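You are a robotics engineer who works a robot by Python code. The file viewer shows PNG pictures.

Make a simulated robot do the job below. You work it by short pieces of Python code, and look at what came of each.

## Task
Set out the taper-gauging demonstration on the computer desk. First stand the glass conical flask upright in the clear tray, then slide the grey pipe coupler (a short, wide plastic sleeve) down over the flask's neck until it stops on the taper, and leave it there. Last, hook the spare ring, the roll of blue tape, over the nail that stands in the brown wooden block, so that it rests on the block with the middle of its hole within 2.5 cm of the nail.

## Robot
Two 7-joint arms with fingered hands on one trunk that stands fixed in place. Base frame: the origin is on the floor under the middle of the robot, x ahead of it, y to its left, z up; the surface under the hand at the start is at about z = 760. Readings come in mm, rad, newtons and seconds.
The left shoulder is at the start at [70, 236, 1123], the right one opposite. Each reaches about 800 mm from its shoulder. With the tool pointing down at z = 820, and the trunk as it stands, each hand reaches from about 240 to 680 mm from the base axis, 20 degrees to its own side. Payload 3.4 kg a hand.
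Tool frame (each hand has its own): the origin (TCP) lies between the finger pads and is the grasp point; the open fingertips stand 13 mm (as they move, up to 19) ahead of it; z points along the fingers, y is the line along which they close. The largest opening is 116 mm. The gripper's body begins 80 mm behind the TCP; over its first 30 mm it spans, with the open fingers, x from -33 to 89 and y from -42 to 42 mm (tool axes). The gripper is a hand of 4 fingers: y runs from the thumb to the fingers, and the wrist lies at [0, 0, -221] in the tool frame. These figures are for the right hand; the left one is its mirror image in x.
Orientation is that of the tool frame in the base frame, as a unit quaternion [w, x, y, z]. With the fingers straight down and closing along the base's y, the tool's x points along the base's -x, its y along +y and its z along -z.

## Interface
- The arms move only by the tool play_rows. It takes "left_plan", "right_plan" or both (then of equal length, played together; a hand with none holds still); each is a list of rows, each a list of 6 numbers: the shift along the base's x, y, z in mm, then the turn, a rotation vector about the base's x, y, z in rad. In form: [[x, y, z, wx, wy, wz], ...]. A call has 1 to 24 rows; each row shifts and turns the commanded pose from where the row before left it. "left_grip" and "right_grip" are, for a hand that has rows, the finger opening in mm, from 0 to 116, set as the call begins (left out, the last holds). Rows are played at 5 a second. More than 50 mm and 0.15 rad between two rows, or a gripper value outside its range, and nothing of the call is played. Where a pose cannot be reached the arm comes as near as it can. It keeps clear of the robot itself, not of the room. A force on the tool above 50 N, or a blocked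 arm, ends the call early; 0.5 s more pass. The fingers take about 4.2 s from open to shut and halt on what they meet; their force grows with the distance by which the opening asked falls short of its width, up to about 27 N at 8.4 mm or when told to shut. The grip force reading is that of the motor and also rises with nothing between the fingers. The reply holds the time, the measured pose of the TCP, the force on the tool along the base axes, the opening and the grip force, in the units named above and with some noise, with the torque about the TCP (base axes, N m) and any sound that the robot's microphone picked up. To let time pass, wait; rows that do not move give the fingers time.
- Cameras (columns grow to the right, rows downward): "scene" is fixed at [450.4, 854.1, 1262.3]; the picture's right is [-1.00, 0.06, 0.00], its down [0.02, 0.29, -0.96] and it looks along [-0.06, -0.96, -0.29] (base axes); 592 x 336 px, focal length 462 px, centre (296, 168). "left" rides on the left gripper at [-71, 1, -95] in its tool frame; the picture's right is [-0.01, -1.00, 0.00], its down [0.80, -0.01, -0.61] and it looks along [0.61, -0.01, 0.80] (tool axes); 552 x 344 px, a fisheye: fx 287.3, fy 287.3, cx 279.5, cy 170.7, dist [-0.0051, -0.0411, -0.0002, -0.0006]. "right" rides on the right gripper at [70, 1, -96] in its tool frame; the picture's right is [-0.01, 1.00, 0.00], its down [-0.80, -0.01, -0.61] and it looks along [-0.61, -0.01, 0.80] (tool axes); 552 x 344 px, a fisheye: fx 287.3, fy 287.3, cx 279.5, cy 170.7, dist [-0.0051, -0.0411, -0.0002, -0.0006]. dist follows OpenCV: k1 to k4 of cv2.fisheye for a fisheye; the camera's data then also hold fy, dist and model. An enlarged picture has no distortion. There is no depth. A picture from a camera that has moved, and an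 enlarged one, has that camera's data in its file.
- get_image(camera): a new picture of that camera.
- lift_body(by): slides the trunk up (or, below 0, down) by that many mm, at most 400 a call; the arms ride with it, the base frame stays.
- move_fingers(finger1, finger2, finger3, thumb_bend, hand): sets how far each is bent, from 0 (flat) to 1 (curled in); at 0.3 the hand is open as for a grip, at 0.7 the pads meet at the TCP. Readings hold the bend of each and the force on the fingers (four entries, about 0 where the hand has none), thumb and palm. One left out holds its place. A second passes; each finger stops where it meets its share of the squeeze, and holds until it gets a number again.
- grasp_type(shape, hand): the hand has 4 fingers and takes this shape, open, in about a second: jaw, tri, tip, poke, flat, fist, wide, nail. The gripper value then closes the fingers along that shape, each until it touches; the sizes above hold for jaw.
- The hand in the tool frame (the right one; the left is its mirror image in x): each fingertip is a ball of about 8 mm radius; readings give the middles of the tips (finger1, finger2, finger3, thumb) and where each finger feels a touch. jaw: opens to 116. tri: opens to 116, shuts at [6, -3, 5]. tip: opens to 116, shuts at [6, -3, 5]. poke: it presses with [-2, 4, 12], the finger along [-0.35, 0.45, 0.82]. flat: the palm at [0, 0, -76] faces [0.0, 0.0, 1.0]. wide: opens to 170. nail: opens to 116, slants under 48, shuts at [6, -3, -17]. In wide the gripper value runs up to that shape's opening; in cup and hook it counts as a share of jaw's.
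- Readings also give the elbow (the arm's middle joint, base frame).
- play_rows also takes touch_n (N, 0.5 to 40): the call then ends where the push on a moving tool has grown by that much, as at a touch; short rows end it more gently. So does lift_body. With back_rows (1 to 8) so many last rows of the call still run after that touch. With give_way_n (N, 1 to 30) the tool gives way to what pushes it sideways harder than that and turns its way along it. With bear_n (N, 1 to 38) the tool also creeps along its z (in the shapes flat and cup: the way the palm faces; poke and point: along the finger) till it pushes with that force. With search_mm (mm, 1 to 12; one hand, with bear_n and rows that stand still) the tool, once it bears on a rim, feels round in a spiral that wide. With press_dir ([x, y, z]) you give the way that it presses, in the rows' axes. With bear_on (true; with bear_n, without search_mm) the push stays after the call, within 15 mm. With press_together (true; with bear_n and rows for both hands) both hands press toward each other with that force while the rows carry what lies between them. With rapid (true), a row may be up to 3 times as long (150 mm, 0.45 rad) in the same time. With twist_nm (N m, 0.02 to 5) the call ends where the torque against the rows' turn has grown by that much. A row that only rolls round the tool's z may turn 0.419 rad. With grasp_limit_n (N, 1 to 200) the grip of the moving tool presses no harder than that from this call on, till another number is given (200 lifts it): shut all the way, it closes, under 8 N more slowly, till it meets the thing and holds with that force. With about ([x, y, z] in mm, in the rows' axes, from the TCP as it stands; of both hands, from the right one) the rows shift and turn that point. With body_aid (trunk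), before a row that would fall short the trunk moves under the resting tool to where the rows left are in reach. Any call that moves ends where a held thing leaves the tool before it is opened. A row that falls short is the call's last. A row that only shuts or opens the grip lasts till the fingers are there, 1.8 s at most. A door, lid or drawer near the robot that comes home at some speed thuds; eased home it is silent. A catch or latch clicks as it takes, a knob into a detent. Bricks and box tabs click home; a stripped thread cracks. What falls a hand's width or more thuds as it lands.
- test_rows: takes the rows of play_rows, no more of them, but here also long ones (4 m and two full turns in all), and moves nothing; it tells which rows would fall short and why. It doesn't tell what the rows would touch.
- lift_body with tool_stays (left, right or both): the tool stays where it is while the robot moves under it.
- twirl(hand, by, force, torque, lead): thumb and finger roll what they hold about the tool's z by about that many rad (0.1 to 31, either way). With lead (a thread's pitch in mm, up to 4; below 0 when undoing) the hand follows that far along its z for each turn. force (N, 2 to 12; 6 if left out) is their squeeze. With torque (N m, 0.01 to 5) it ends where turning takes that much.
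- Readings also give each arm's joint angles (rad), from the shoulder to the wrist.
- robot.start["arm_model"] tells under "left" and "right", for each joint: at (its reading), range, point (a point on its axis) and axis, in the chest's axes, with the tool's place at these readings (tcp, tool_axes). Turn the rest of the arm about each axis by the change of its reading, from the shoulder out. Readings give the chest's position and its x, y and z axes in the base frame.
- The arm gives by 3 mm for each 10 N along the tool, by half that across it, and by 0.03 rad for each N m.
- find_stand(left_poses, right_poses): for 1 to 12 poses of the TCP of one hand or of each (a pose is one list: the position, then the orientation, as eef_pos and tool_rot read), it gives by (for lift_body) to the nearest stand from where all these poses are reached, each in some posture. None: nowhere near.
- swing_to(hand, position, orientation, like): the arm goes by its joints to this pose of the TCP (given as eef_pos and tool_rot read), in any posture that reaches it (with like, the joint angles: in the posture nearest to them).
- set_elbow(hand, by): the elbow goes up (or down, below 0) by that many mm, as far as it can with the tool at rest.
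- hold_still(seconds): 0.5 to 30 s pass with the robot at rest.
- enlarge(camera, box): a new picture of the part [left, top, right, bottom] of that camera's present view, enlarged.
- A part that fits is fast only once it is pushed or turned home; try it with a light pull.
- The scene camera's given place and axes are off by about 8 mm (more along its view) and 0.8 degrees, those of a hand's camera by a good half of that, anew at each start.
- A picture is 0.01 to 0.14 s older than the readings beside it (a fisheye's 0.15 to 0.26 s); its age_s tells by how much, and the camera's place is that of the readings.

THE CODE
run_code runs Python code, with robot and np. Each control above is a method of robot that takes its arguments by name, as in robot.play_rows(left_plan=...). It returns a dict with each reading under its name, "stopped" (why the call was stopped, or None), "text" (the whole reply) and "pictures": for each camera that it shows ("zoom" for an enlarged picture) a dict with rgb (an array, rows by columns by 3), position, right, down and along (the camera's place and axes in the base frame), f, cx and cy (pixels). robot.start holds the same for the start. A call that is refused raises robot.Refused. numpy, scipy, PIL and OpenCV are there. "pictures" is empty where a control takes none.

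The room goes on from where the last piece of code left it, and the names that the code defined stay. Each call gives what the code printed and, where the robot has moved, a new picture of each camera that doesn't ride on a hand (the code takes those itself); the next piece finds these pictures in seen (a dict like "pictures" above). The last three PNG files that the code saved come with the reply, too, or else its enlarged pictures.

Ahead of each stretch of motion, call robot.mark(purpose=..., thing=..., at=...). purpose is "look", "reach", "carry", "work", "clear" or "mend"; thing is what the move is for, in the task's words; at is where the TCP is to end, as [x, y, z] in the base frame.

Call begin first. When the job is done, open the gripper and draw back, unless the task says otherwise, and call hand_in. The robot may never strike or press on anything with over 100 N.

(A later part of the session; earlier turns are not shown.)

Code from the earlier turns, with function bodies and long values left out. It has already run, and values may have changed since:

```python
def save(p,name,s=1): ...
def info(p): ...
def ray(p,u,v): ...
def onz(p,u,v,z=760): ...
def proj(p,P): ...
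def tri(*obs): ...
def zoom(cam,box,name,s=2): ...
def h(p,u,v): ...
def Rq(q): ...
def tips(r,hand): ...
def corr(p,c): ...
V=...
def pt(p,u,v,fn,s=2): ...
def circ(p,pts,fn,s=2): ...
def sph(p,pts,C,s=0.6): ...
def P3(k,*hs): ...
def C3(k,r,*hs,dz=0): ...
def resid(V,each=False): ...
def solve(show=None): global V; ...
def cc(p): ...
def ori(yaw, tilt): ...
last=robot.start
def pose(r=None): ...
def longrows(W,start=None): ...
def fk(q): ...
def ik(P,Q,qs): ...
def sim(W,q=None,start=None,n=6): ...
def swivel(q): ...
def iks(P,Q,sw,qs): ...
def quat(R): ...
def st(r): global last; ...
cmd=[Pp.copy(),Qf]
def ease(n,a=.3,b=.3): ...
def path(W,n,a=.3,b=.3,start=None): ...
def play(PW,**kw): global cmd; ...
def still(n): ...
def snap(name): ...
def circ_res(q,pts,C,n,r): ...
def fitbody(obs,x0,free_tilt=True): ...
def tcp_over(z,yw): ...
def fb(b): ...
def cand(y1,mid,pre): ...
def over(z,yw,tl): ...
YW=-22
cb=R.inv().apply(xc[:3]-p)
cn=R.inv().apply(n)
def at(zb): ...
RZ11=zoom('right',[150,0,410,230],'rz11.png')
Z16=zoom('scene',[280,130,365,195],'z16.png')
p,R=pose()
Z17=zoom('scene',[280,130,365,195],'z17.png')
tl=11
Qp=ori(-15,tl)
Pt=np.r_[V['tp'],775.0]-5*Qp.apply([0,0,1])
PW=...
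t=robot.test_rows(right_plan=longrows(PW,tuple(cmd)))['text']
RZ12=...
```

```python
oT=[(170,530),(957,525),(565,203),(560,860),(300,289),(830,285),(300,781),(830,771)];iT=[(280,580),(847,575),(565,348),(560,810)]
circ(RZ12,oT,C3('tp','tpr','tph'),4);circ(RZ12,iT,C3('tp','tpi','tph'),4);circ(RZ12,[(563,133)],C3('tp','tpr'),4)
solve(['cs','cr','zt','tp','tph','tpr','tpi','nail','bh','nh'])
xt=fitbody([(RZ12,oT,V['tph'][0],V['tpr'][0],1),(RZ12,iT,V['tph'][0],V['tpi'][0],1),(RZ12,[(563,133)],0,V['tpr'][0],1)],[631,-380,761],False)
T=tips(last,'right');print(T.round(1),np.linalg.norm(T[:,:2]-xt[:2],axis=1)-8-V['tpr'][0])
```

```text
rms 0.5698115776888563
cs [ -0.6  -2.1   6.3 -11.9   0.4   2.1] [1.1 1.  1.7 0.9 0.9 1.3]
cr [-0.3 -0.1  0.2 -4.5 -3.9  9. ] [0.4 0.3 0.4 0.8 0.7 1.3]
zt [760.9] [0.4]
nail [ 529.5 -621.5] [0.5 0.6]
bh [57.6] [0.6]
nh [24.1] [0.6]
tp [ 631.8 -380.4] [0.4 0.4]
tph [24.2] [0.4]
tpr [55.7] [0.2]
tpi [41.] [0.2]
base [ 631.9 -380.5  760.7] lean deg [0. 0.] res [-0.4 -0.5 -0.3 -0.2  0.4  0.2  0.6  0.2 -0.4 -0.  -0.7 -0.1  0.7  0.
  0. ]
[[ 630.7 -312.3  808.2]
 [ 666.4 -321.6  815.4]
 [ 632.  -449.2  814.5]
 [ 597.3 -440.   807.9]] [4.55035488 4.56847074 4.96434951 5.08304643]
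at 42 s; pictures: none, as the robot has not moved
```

```python
cmd[0]=pose()[0].copy()
Pt=np.array([630.7,-380.1,779.4])
r=play(path([(Pt,Qp)],6))
print(tips(last,'right').round(1))
if not r['stopped'] and max(r['right_finger forces'])<1 and np.linalg.norm(pose()[0]-Pt)<2.5:
    r=play(still(4),right_grip=0,grasp_limit_n=10)
R15=snap('r15.png');Z19=zoom('scene',[165,170,255,222],'z19.png');Z19['cam']='cs';print(tips(last,'right').round(1))
```

```text
stopped None t 43.7
  right_eef_pos [629.4, -380.5, 779.3]
  right_tool_rot [0.098, 0.13, 0.987, -0.013]
  right_wrist_force [0.2, 1.0, 0.6]
  right_ft_torque [0.0, -0.02, -0.02]
  right_gripper_width 116.0
  right_grasp_force 0.0
  right_shape jaw
  right_bend [0.3, 0.3, 0.29, 0.28]
  right_finger forces [0.0, 0.1, 0.1, 0.0, 0.1, 0.0]
  right_fingertips [[18.5, 65.6, 4.1], [-19.1, 65.8, 4.3], [-18.7, -66.3, 5.2], [17.8, -66.4, 4.6]]
  right_joint angles [1.114, 0.675, -1.087, 0.901, -2.044, 1.307, 2.0]
  right_elbow [279.6, -389.1, 1036.0]
  right joints allow a turn about the tool's z of [1.047, -4.887]
  chest position [4.6, -1.5, 1123.3]
["right joints allow a turn about the tool's z of: [1.047, -4.887]"]
  err [-1.3 -0.4 -0.1] [-0.002 -0.006 -0.   ]
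[[ 629.6 -312.7  771.6]
 [ 665.3 -322.   778.8]
 [ 630.9 -449.6  777.9]
 [ 596.2 -440.4  771.3]]
stopped None t 45.5
  right_eef_pos [629.4, -380.7, 779.5]
  right_tool_rot [0.098, 0.13, 0.987, -0.013]
  right_wrist_force [-0.2, 0.2, 0.8]
  right_mean force [0.16, 0.17, 0.35]
  right_ft_torque [-0.01, -0.02, 0.05]
  right_gripper_width 103.0
  right_grasp_force 10.4
  right_shape jaw
  right_bend [0.37, 0.34, 0.34, 0.35]
  right_finger forces [8.7, 9.5, 9.4, 0.0, 8.2, 0.0]
  right_fingertips [[18.8, 56.6, 5.8], [-18.7, 60.4, 4.3], [-19.2, -59.1, 5.1], [19.6, -57.1, 4.1]]
  right_touch [[15.7, 50.6, 1.8], [-18.0, 54.0, -0.9], [-16.1, -54.7, -2.3], [16.4, -52.0, 3.9]]
  right_joint angles [1.114, 0.675, -1.087, 0.899, -2.044, 1.307, 1.998]
  right_elbow [279.6, -389.1, 1036.0]
  right joints allow a turn about the tool's z of [1.047, -4.887]
  chest position [4.5, -1.5, 1123.3]
["right joints allow a turn about the tool's z of: [1.047, -4.887]"]
  err [-1.3 -0.6  0.1] [-0.002 -0.006 -0.   ]
z19.png (336, 592, 3) {'position': array([ 450.4,  854.1, 1262.3]), 'right': array([-0.998 ,  0.0636,  0.    ]), 'down': array([ 0.0184,  0.2893, -0.957 ]), 'along': array([-0.0609, -0.9551, -0.2899]), 'f': 2982.5, 'cx': 851.7, 'cy': -12.9, 'age_s': 0.113}
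[[ 627.4 -321.6  770.1]
 [ 663.6 -327.3  779. ]
 [ 633.2 -442.9  778.3]
 [ 596.8 -431.1  771.6]]
at 46 s; pictures: scene, r15.png, z19.png
```

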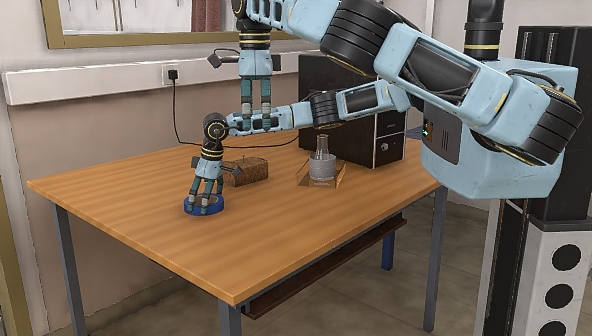

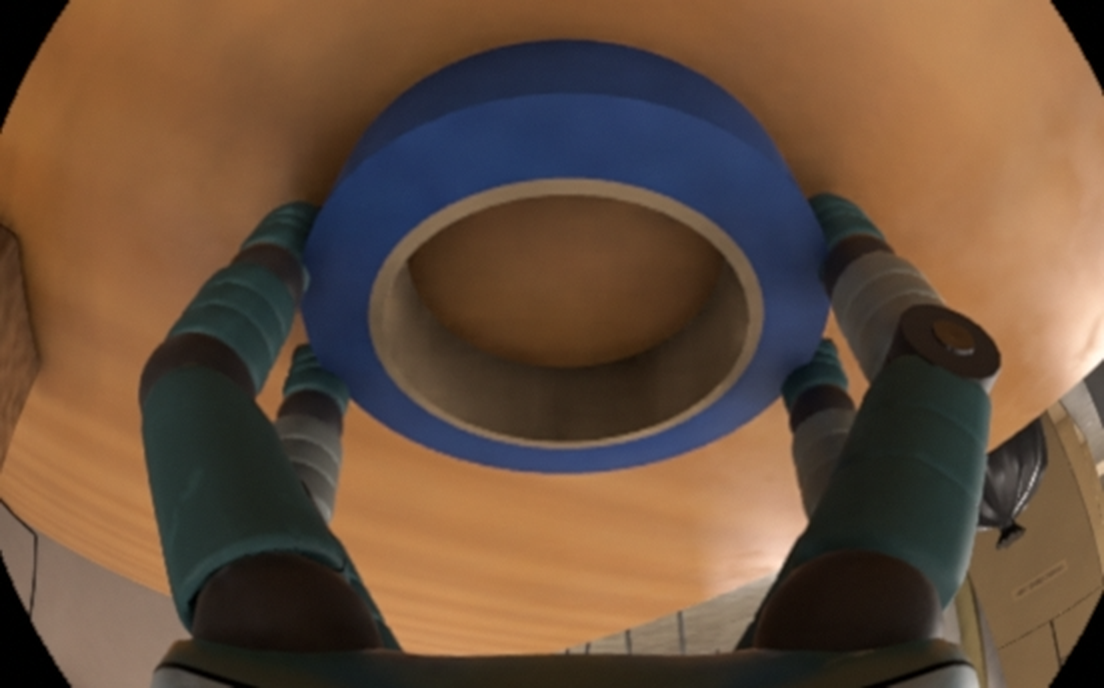

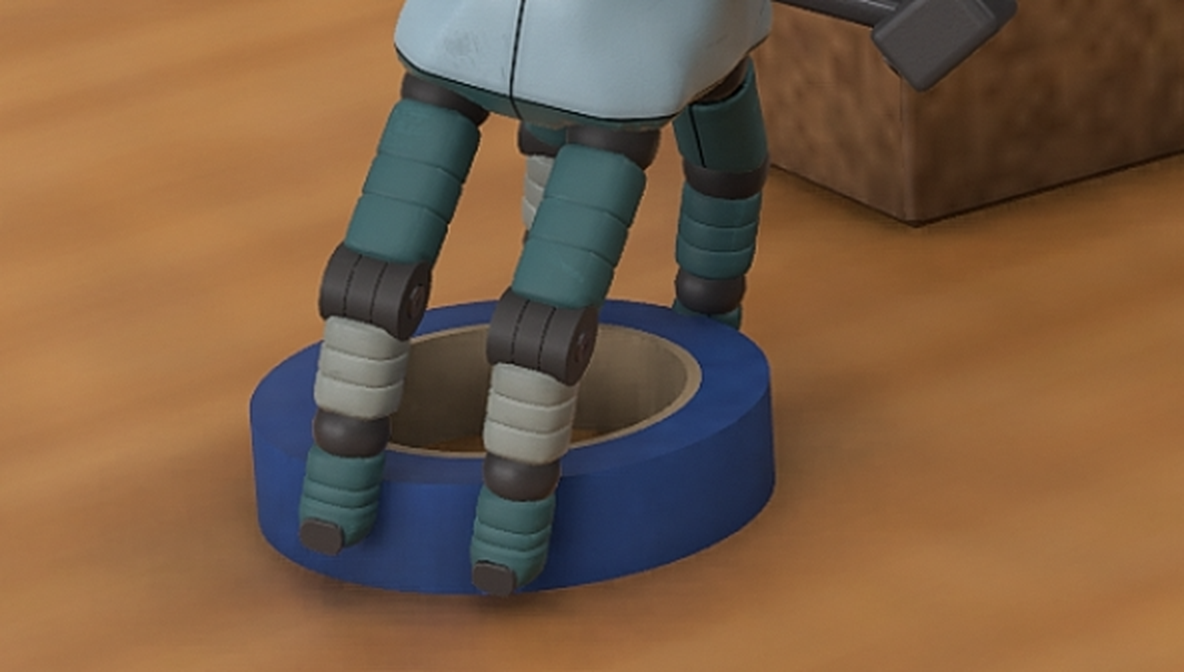

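```python
p,R=pose();tb=R.inv().apply(np.array([631.5,-380.7,761])-p)
Qn=ori(-39,tl)
def atn(zb): return np.r_[V['nail'],zb]-Qn.apply(tb),Qn
PW=path([([629,-386,815],Qp),([595,-480,872],ori(-24,tl)),([550,-578,880],ori(-35,tl)),atn(856)],17,.3,.3)
t=robot.test_rows(right_plan=longrows(PW+[atn(815)],tuple(cmd)))['text'];print(t)
if t.startswith('every'):
    robot.mark(purpose='carry',thing='roll of blue tape',at=atn(818.5)[0].round().tolist())
    r=play(PW)
    R16=snap('r16.png');RZ13=zoom('right',[140,10,420,250],'rz13.png');RZ13['cam']='cr';Z20=zoom('scene',[195,125,300,192],'z20.png');Z20['cam']='cs'
```

```text
every row is in reach
right fingertips at the last pose, as now bent (base frame): [[548.0, -566.0, 825.0], [579.0, -587.0, 833.0], [504.0, -680.0, 833.0], [476.0, -654.0, 826.0]]
stopped None t 50.5
  right_eef_pos [526.4, -621.8, 875.6]
  right_tool_rot [0.092, 0.329, 0.939, -0.034]
  right_wrist_force [0.3, 0.0, 0.2]
  right_ft_torque [-0.04, -0.03, 0.01]
  right_gripper_width 103.2
  right_grasp_force 10.3
  right_shape jaw
  right_bend [0.37, 0.34, 0.34, 0.35]
  right_finger forces [8.4, 10.1, 10.0, 0.0, 8.9, 0.1]
  right_fingertips [[18.8, 56.6, 5.8], [-18.7, 60.4, 4.3], [-19.1, -60.3, 5.0], [19.6, -57.1, 4.1]]
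  right_touch [[15.6, 50.6, 2.3], [-17.3, 53.8, -1.2], [-15.8, -55.2, -1.7], [16.0, -52.0, 3.4]]
  right_joint angles [1.176, 1.101, -0.962, 0.845, -1.941, 1.456, 1.925]
  right_elbow [207.0, -472.0, 1082.1]
  right joints allow a turn about the tool's z of [1.047, -4.887]
  chest position [3.0, -3.5, 1124.4]
["right joints allow a turn about the tool's z of: [1.047, -4.887]"]
  err [-1.3 -1.1  1.1] [-0.005 -0.001  0.006]
rz13.png (552, 552, 3) {'position': array([ 458. , -566.4,  957.8]), 'right': array([ 0.6319,  0.775 , -0.0013]), 'down': array([ 0.5142, -0.418 ,  0.7489]), 'along': array([ 0.5799, -0.4739, -0.6627]), 'f': 447.2, 'cx': 274.5, 'cy': 364.6, 'age_s': 0.18}
z20.png (336, 592, 3) {'position': array([ 450.4,  854.1, 1262.3]), 'right': array([-0.998 ,  0.0636,  0.    ]), 'down': array([ 0.0184,  0.2893, -0.957 ]), 'along': array([-0.0609, -0.9551, -0.2899]), 'f': 2314.8, 'cx': 539.2, 'cy': 215.6, 'age_s': 0.106}
at 51 s; pictures: scene, r16.png, rz13.png, z20.png
```

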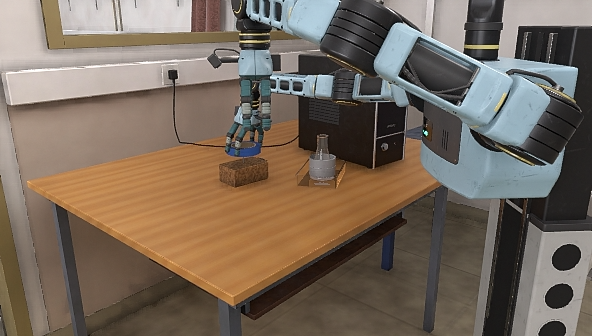

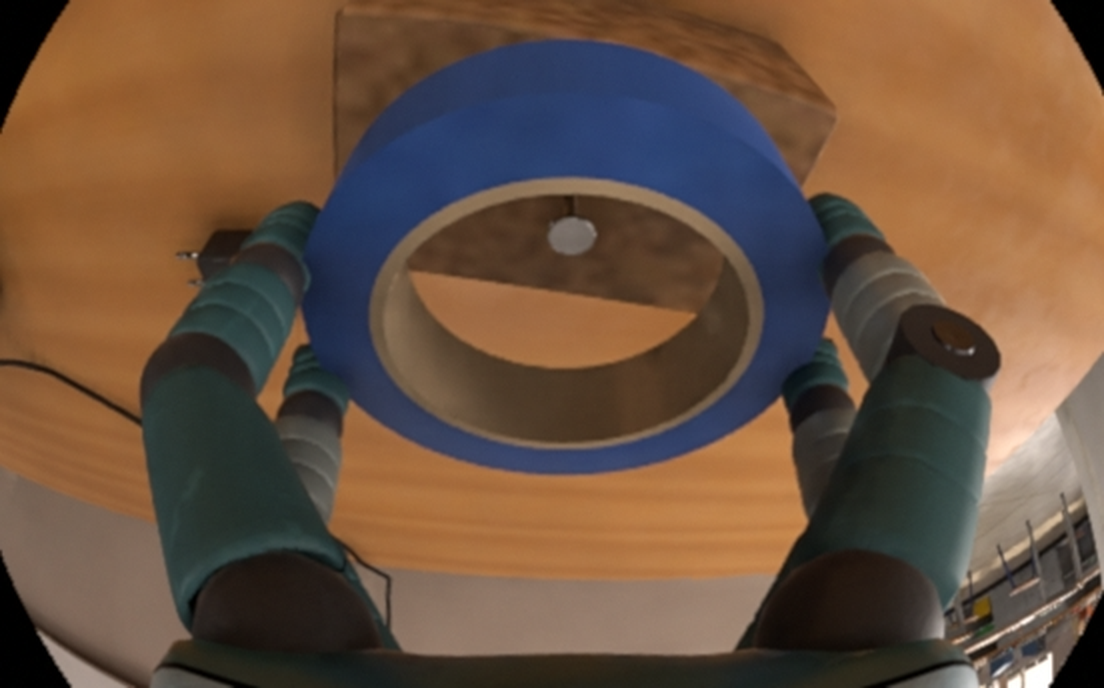

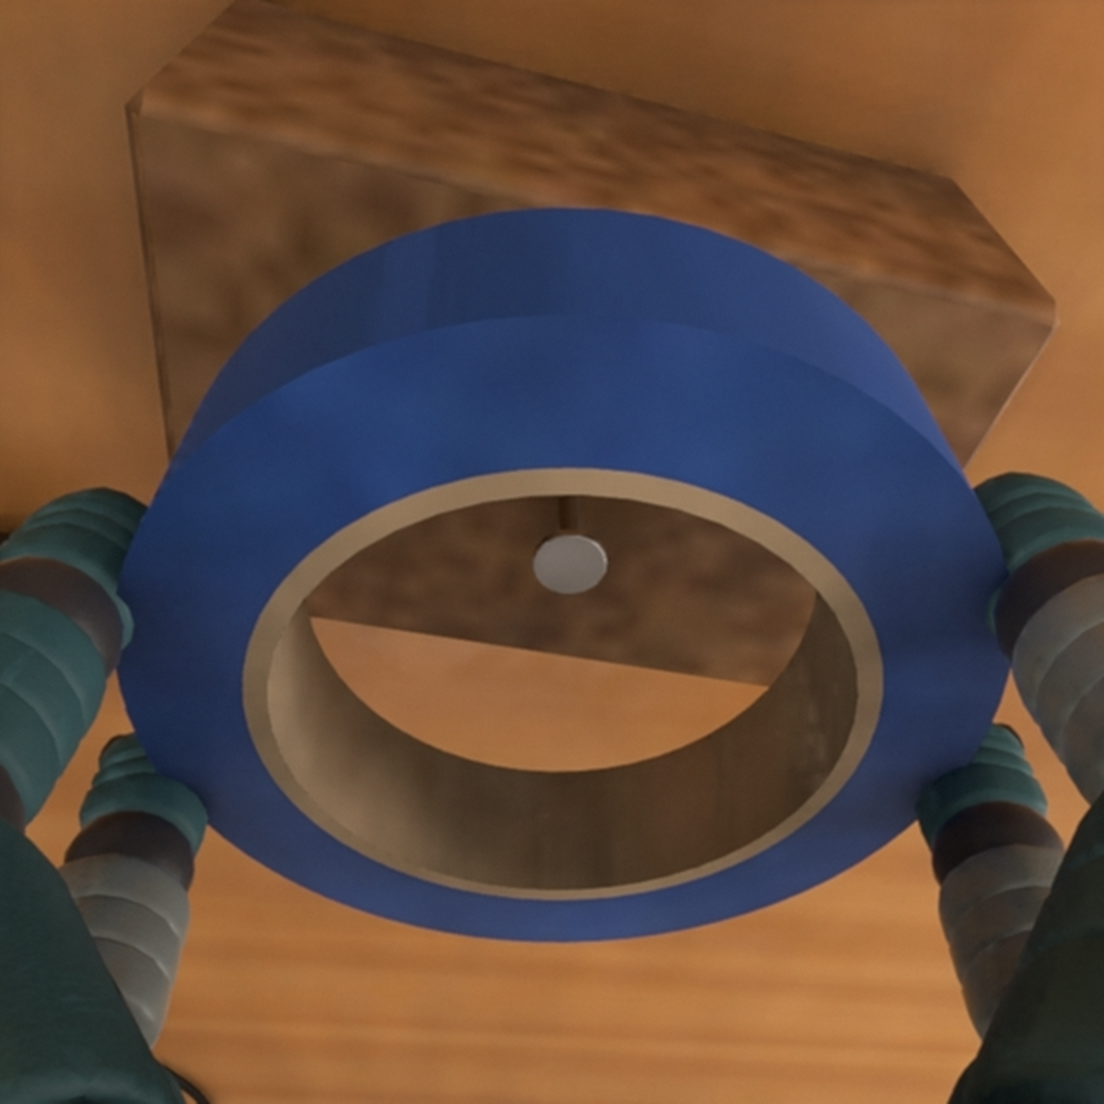

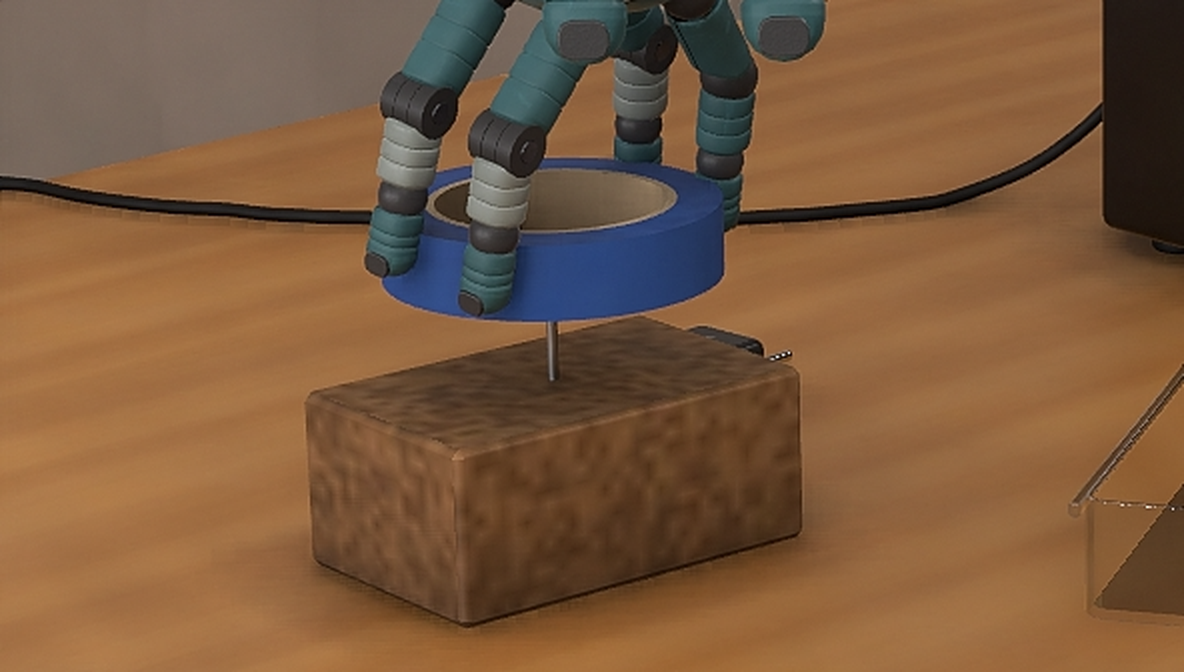

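```python
print('nail seen',onz(cc(RZ13),570/2,564/2,842.6))
cmd[0]=cmd[0]+np.array([-.7,-.7,.5])
PW=[atn(z) for z in [852,847,842,837,832,828,824.5,822,820,818,816,814,812,810]]
r=play(PW,touch_n=2.5)
p,R=pose();print(p+R.apply(tb))
R17=snap('r17.png');Z21=zoom('scene',[195,125,300,192],'z21.png');Z21['cam']='cs'
```

```text
nail seen [ 530.1392194  -621.84846243  842.6       ]
stopped stopped in row 11 (right hand): the force on the tool changed by as much as was asked; the commanded pose now lies on the row's line, as far along as the tool got t 53.2
  right_eef_pos [526.8, -620.8, 838.9]
  right_tool_rot [0.091, 0.329, 0.939, -0.033]
  right_wrist_force [-0.4, 0.8, 0.3]
  right_ft_torque [0.01, 0.0, 0.02]
  right_gripper_width 103.4
  right_grasp_force 10.1
  right_shape jaw
  right_bend [0.37, 0.34, 0.34, 0.35]
  right_finger forces [8.0, 10.5, 10.9, 0.0, 10.0, 0.0]
  right_fingertips [[19.4, 56.4, 4.8], [-18.7, 60.4, 4.3], [-19.1, -60.3, 5.0], [18.2, -56.8, 4.7]]
  right_touch [[15.7, 51.1, 1.9], [-17.4, 53.1, -1.3], [-16.6, -55.0, -2.4], [14.5, -51.3, 3.7]]
  right_joint angles [1.115, 1.072, -0.967, 0.796, -1.927, 1.375, 1.911]
  right_elbow [212.7, -465.7, 1071.4]
  right joints allow a turn about the tool's z of [1.047, -4.887]
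  chest position [3.0, -3.5, 1124.3]
["right joints allow a turn about the tool's z of: [1.047, -4.887]", "stopped in row 11 (right hand): the force on the tool changed by as much as was asked; the commanded pose now lies on the row's line, as far along as the tool got"]
  err [-0.9 -0.1 10.4] [-0.003 -0.     0.006]
[ 528.6440564  -621.62294357  820.39102326]
z21.png (336, 592, 3) {'position': array([ 450.4,  854.1, 1262.3]), 'right': array([-0.998 ,  0.0636,  0.    ]), 'down': array([ 0.0184,  0.2893, -0.957 ]), 'along': array([-0.0609, -0.9551, -0.2899]), 'f': 2314.8, 'cx': 539.2, 'cy': 215.6, 'age_s': 0.07}
at 53 s; pictures: scene, r17.png, z21.png
```

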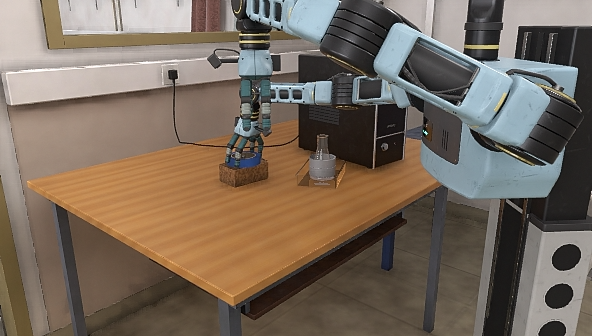

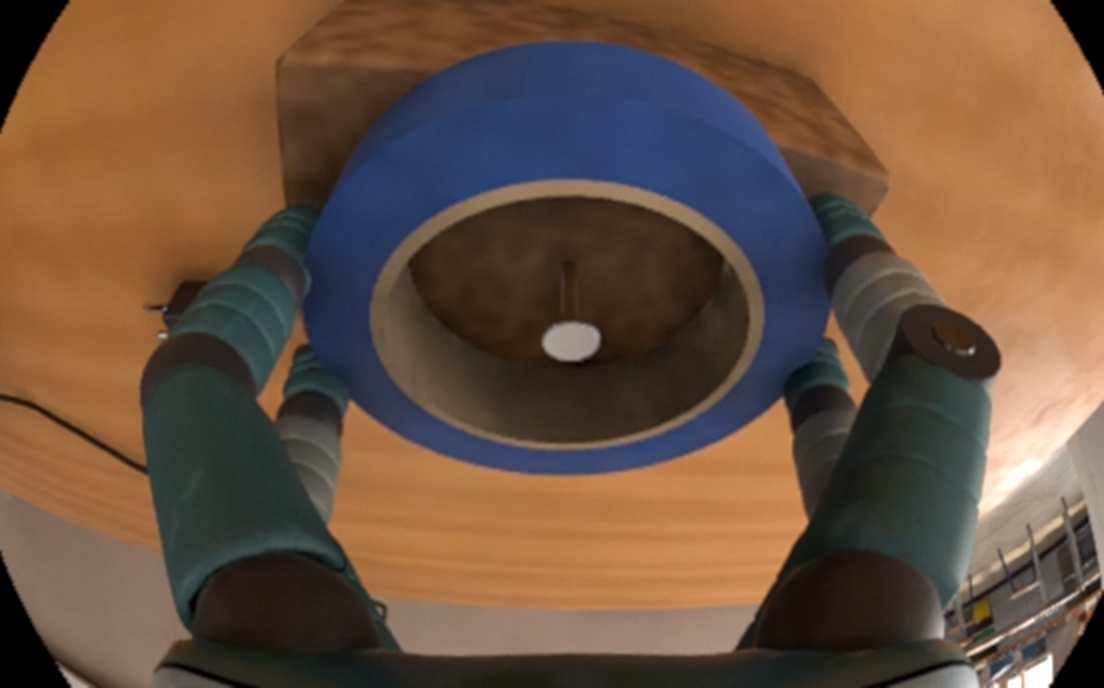

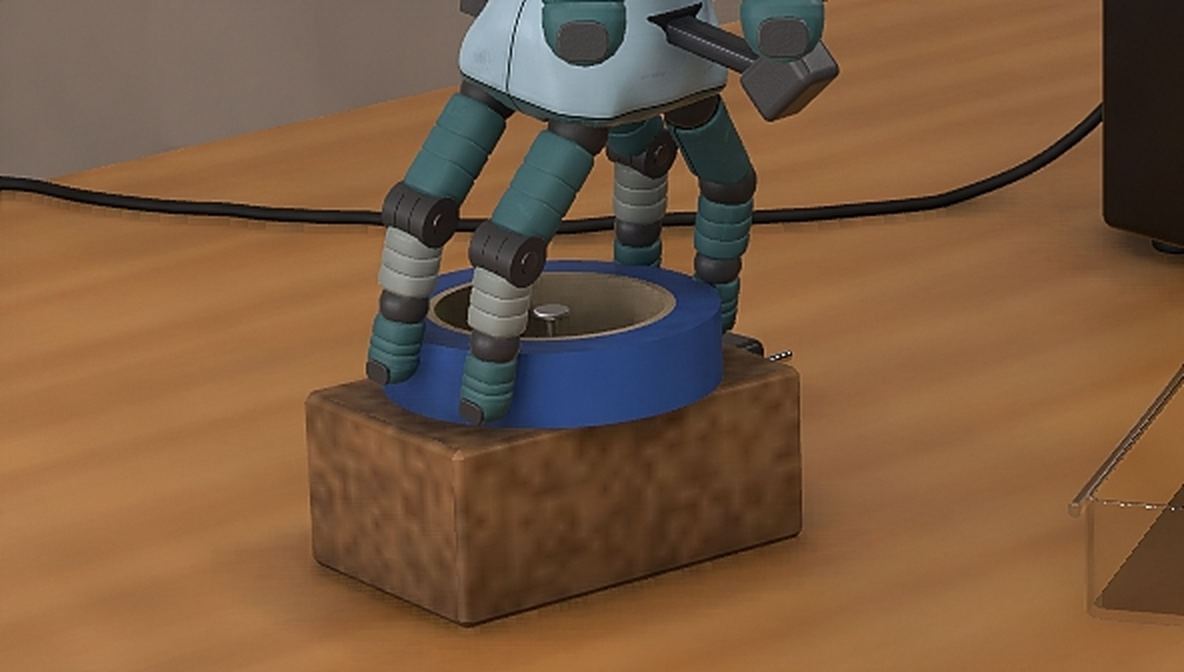

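```python
robot.mark(purpose='clear',thing='roll of blue tape',at=[495,-595,975])
r=play(still(3),right_grip=116)
if r['right_gripper_width']>113:
    p=cmd[0].copy()
    r=play(path([(p+[0,0,40],Qn),([495,-595,975],Qn)],9,.4,.3))
R18=snap('r18.png');RZ14=zoom('right',[190,20,380,190],'rz14.png');RZ14['cam']='cr';Z22=zoom('scene',[205,120,360,200],'z22.png');Z22['cam']='cs'
```

```text
stopped None t 54.6
  right_eef_pos [526.9, -619.8, 840.5]
  right_tool_rot [0.092, 0.329, 0.939, -0.034]
  right_wrist_force [0.5, 0.0, 0.2]
  right_mean force [-0.19, -0.15, -0.13]
  right_ft_torque [-0.04, 0.0, 0.0]
  right_gripper_width 116.1
  right_grasp_force 0.1
  right_shape jaw
  right_bend [0.3, 0.3, 0.3, 0.23]
  right_finger forces [0.0, 0.0, 0.0, 0.1, 0.1, 0.1]
  right_fingertips [[18.0, 66.1, 4.8], [-18.7, 65.9, 5.1], [-19.2, -65.3, 4.7], [17.7, -65.8, 5.0]]
  right_joint angles [1.112, 1.075, -0.969, 0.808, -1.925, 1.374, 1.92]
  right_elbow [211.4, -464.6, 1072.1]
  right joints allow a turn about the tool's z of [1.047, -4.887]
  chest position [2.9, -3.3, 1124.4]
["right joints allow a turn about the tool's z of: [1.047, -4.887]"]
  err [0.1 1.  1.6] [-0.003 -0.001 -0.   ]
stopped None t 56.9
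  right_eef_pos [494.7, -595.1, 976.7]
  right_tool_rot [0.091, 0.333, 0.938, -0.034]
  right_wrist_force [0.0, 0.1, 0.1]
  right_ft_torque [-0.03, 0.03, 0.0]
  right_gripper_width 116.1
  right_grasp_force 0.1
  right_shape jaw
  right_bend [0.3, 0.3, 0.3, 0.23]
  right_finger forces [0.0, 0.1, 0.0, 0.0, 0.0, 0.0]
  right_fingertips [[18.0, 66.1, 4.8], [-18.7, 65.9, 5.1], [-19.2, -65.3, 4.7], [17.7, -65.8, 5.0]]
  right_joint angles [1.278, 1.258, -0.909, 1.164, -1.915, 1.71, 2.068]
  right_elbow [175.6, -487.3, 1109.8]
  right joints allow a turn about the tool's z of [0.873, -5.061]
  chest position [2.7, -3.3, 1124.4]
["right joints allow a turn about the tool's z of: [0.873, -5.061]"]
  err [-0.3 -0.1  1.7] [-0.004  0.    -0.002]
rz14.png (552, 552, 3) {'position': array([ 429.3, -539.4, 1058.6]), 'right': array([ 6.381e-01,  7.700e-01, -6.000e-04]), 'down': array([ 0.5107, -0.4226,  0.7487]), 'along': array([ 0.5762, -0.478 , -0.6629]), 'f': 716.4, 'cx': 258.2, 'cy': 470.7, 'age_s': 0.205}
z22.png (336, 592, 3) {'position': array([ 450.4,  854.1, 1262.3]), 'right': array([-0.998 ,  0.0636,  0.    ]), 'down': array([ 0.0184,  0.2893, -0.957 ]), 'along': array([-0.0609, -0.9551, -0.2899]), 'f': 1762.9, 'cx': 347.6, 'cy': 198.6, 'age_s': 0.098}
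at 57 s; pictures: scene, r18.png, rz14.png, z22.png
```

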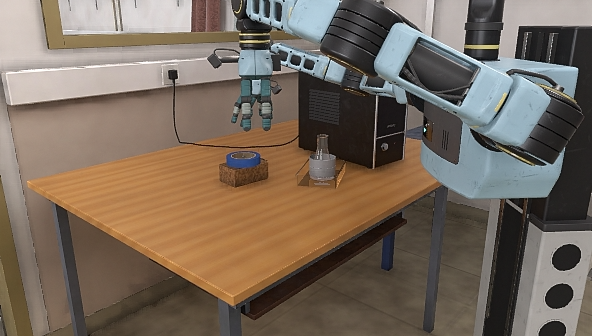

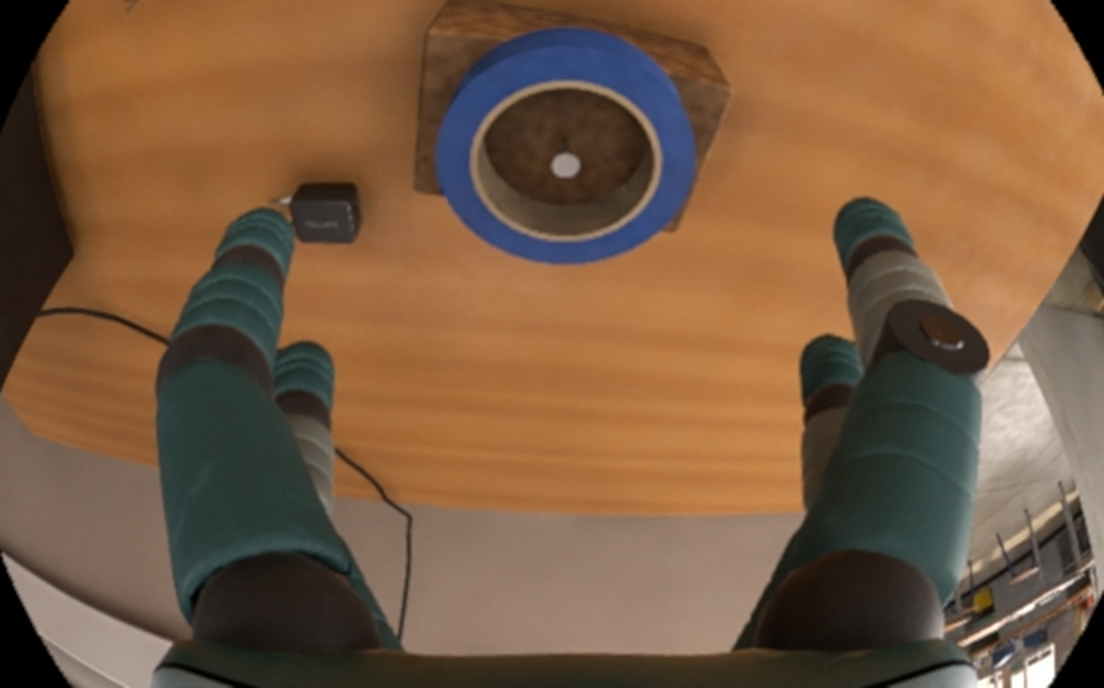

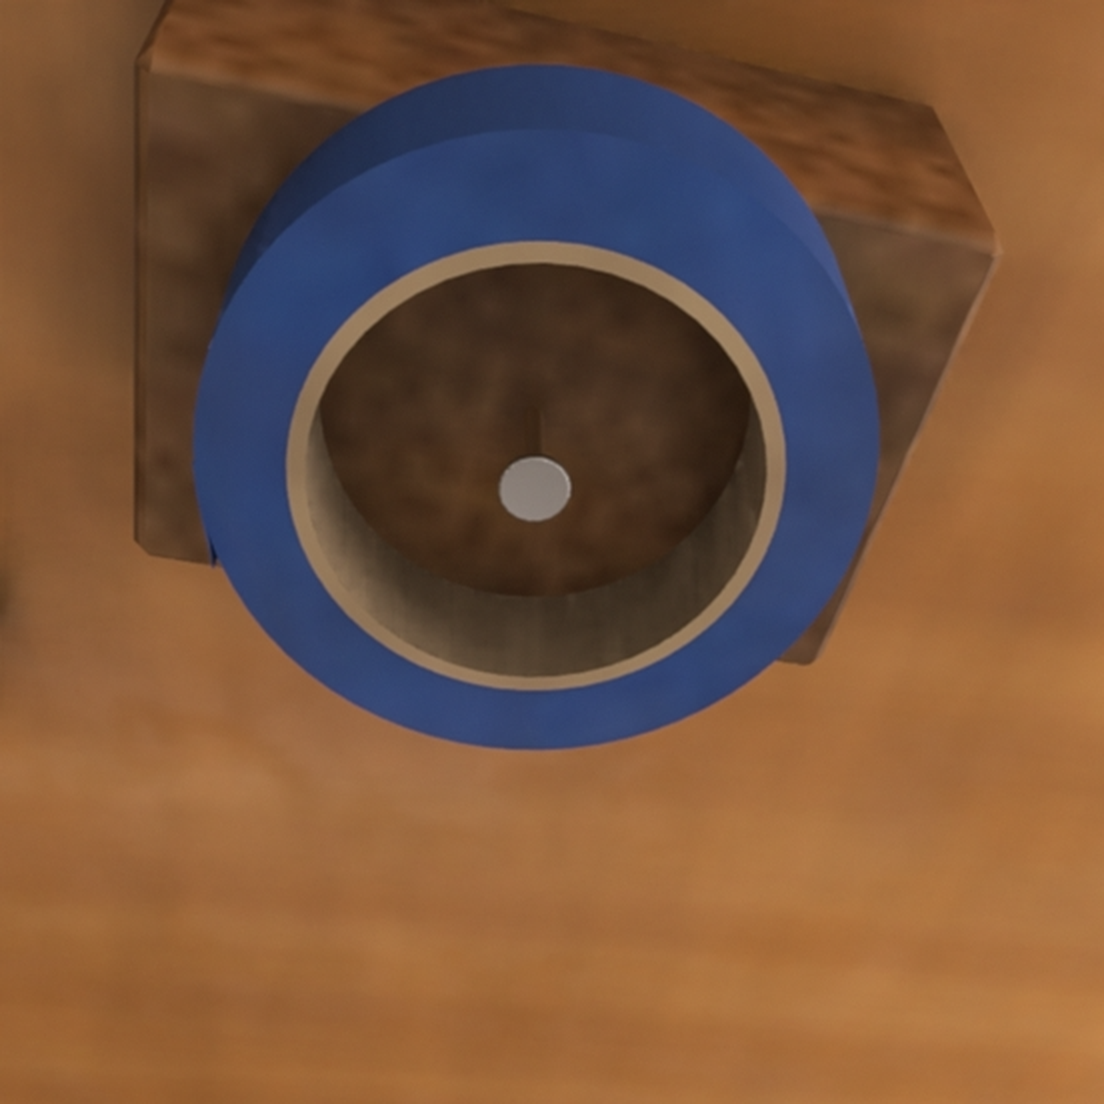

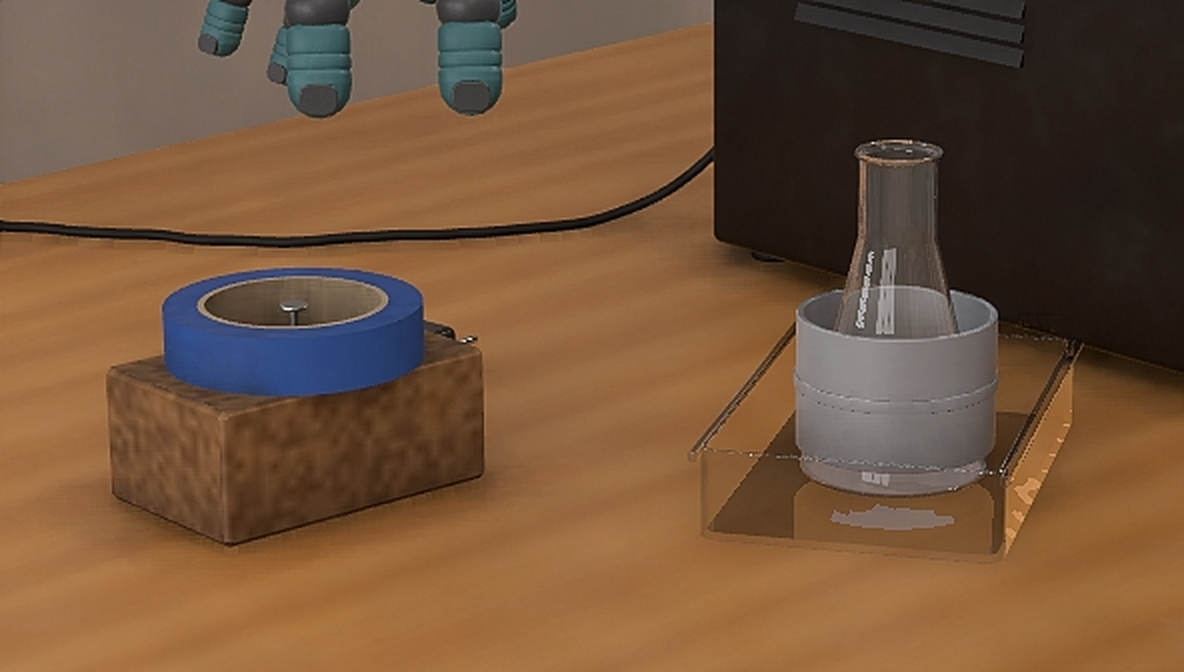

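```python
xt=fitbody([(RZ14,[(192,450),(880,445),(537,129),(535,750)],V['tph'][0],V['tpr'][0],1),(RZ14,[(286,465),(786,462),(537,241),(535,691)],V['tph'][0],V['tpi'][0],1)],[529,-621,819],False)
N=onz(cc(RZ14),535/2,489/2,842.6);print(N,np.linalg.norm(N[:2]-xt[:2]))
```

```text
base [ 530.5 -620.   822.9] lean deg [ 0. -0.] res [ 0.7  0.6 -0.1 -0.6 -0.2 -0.1 -0.4 -0.2  0.  -0. ]
[ 531.65756875 -621.06234588  842.6       ] 1.5662042345838403
at 57 s; pictures: none, as the robot has not moved
```

Request:
hand_in()

```text
Handed in.
```

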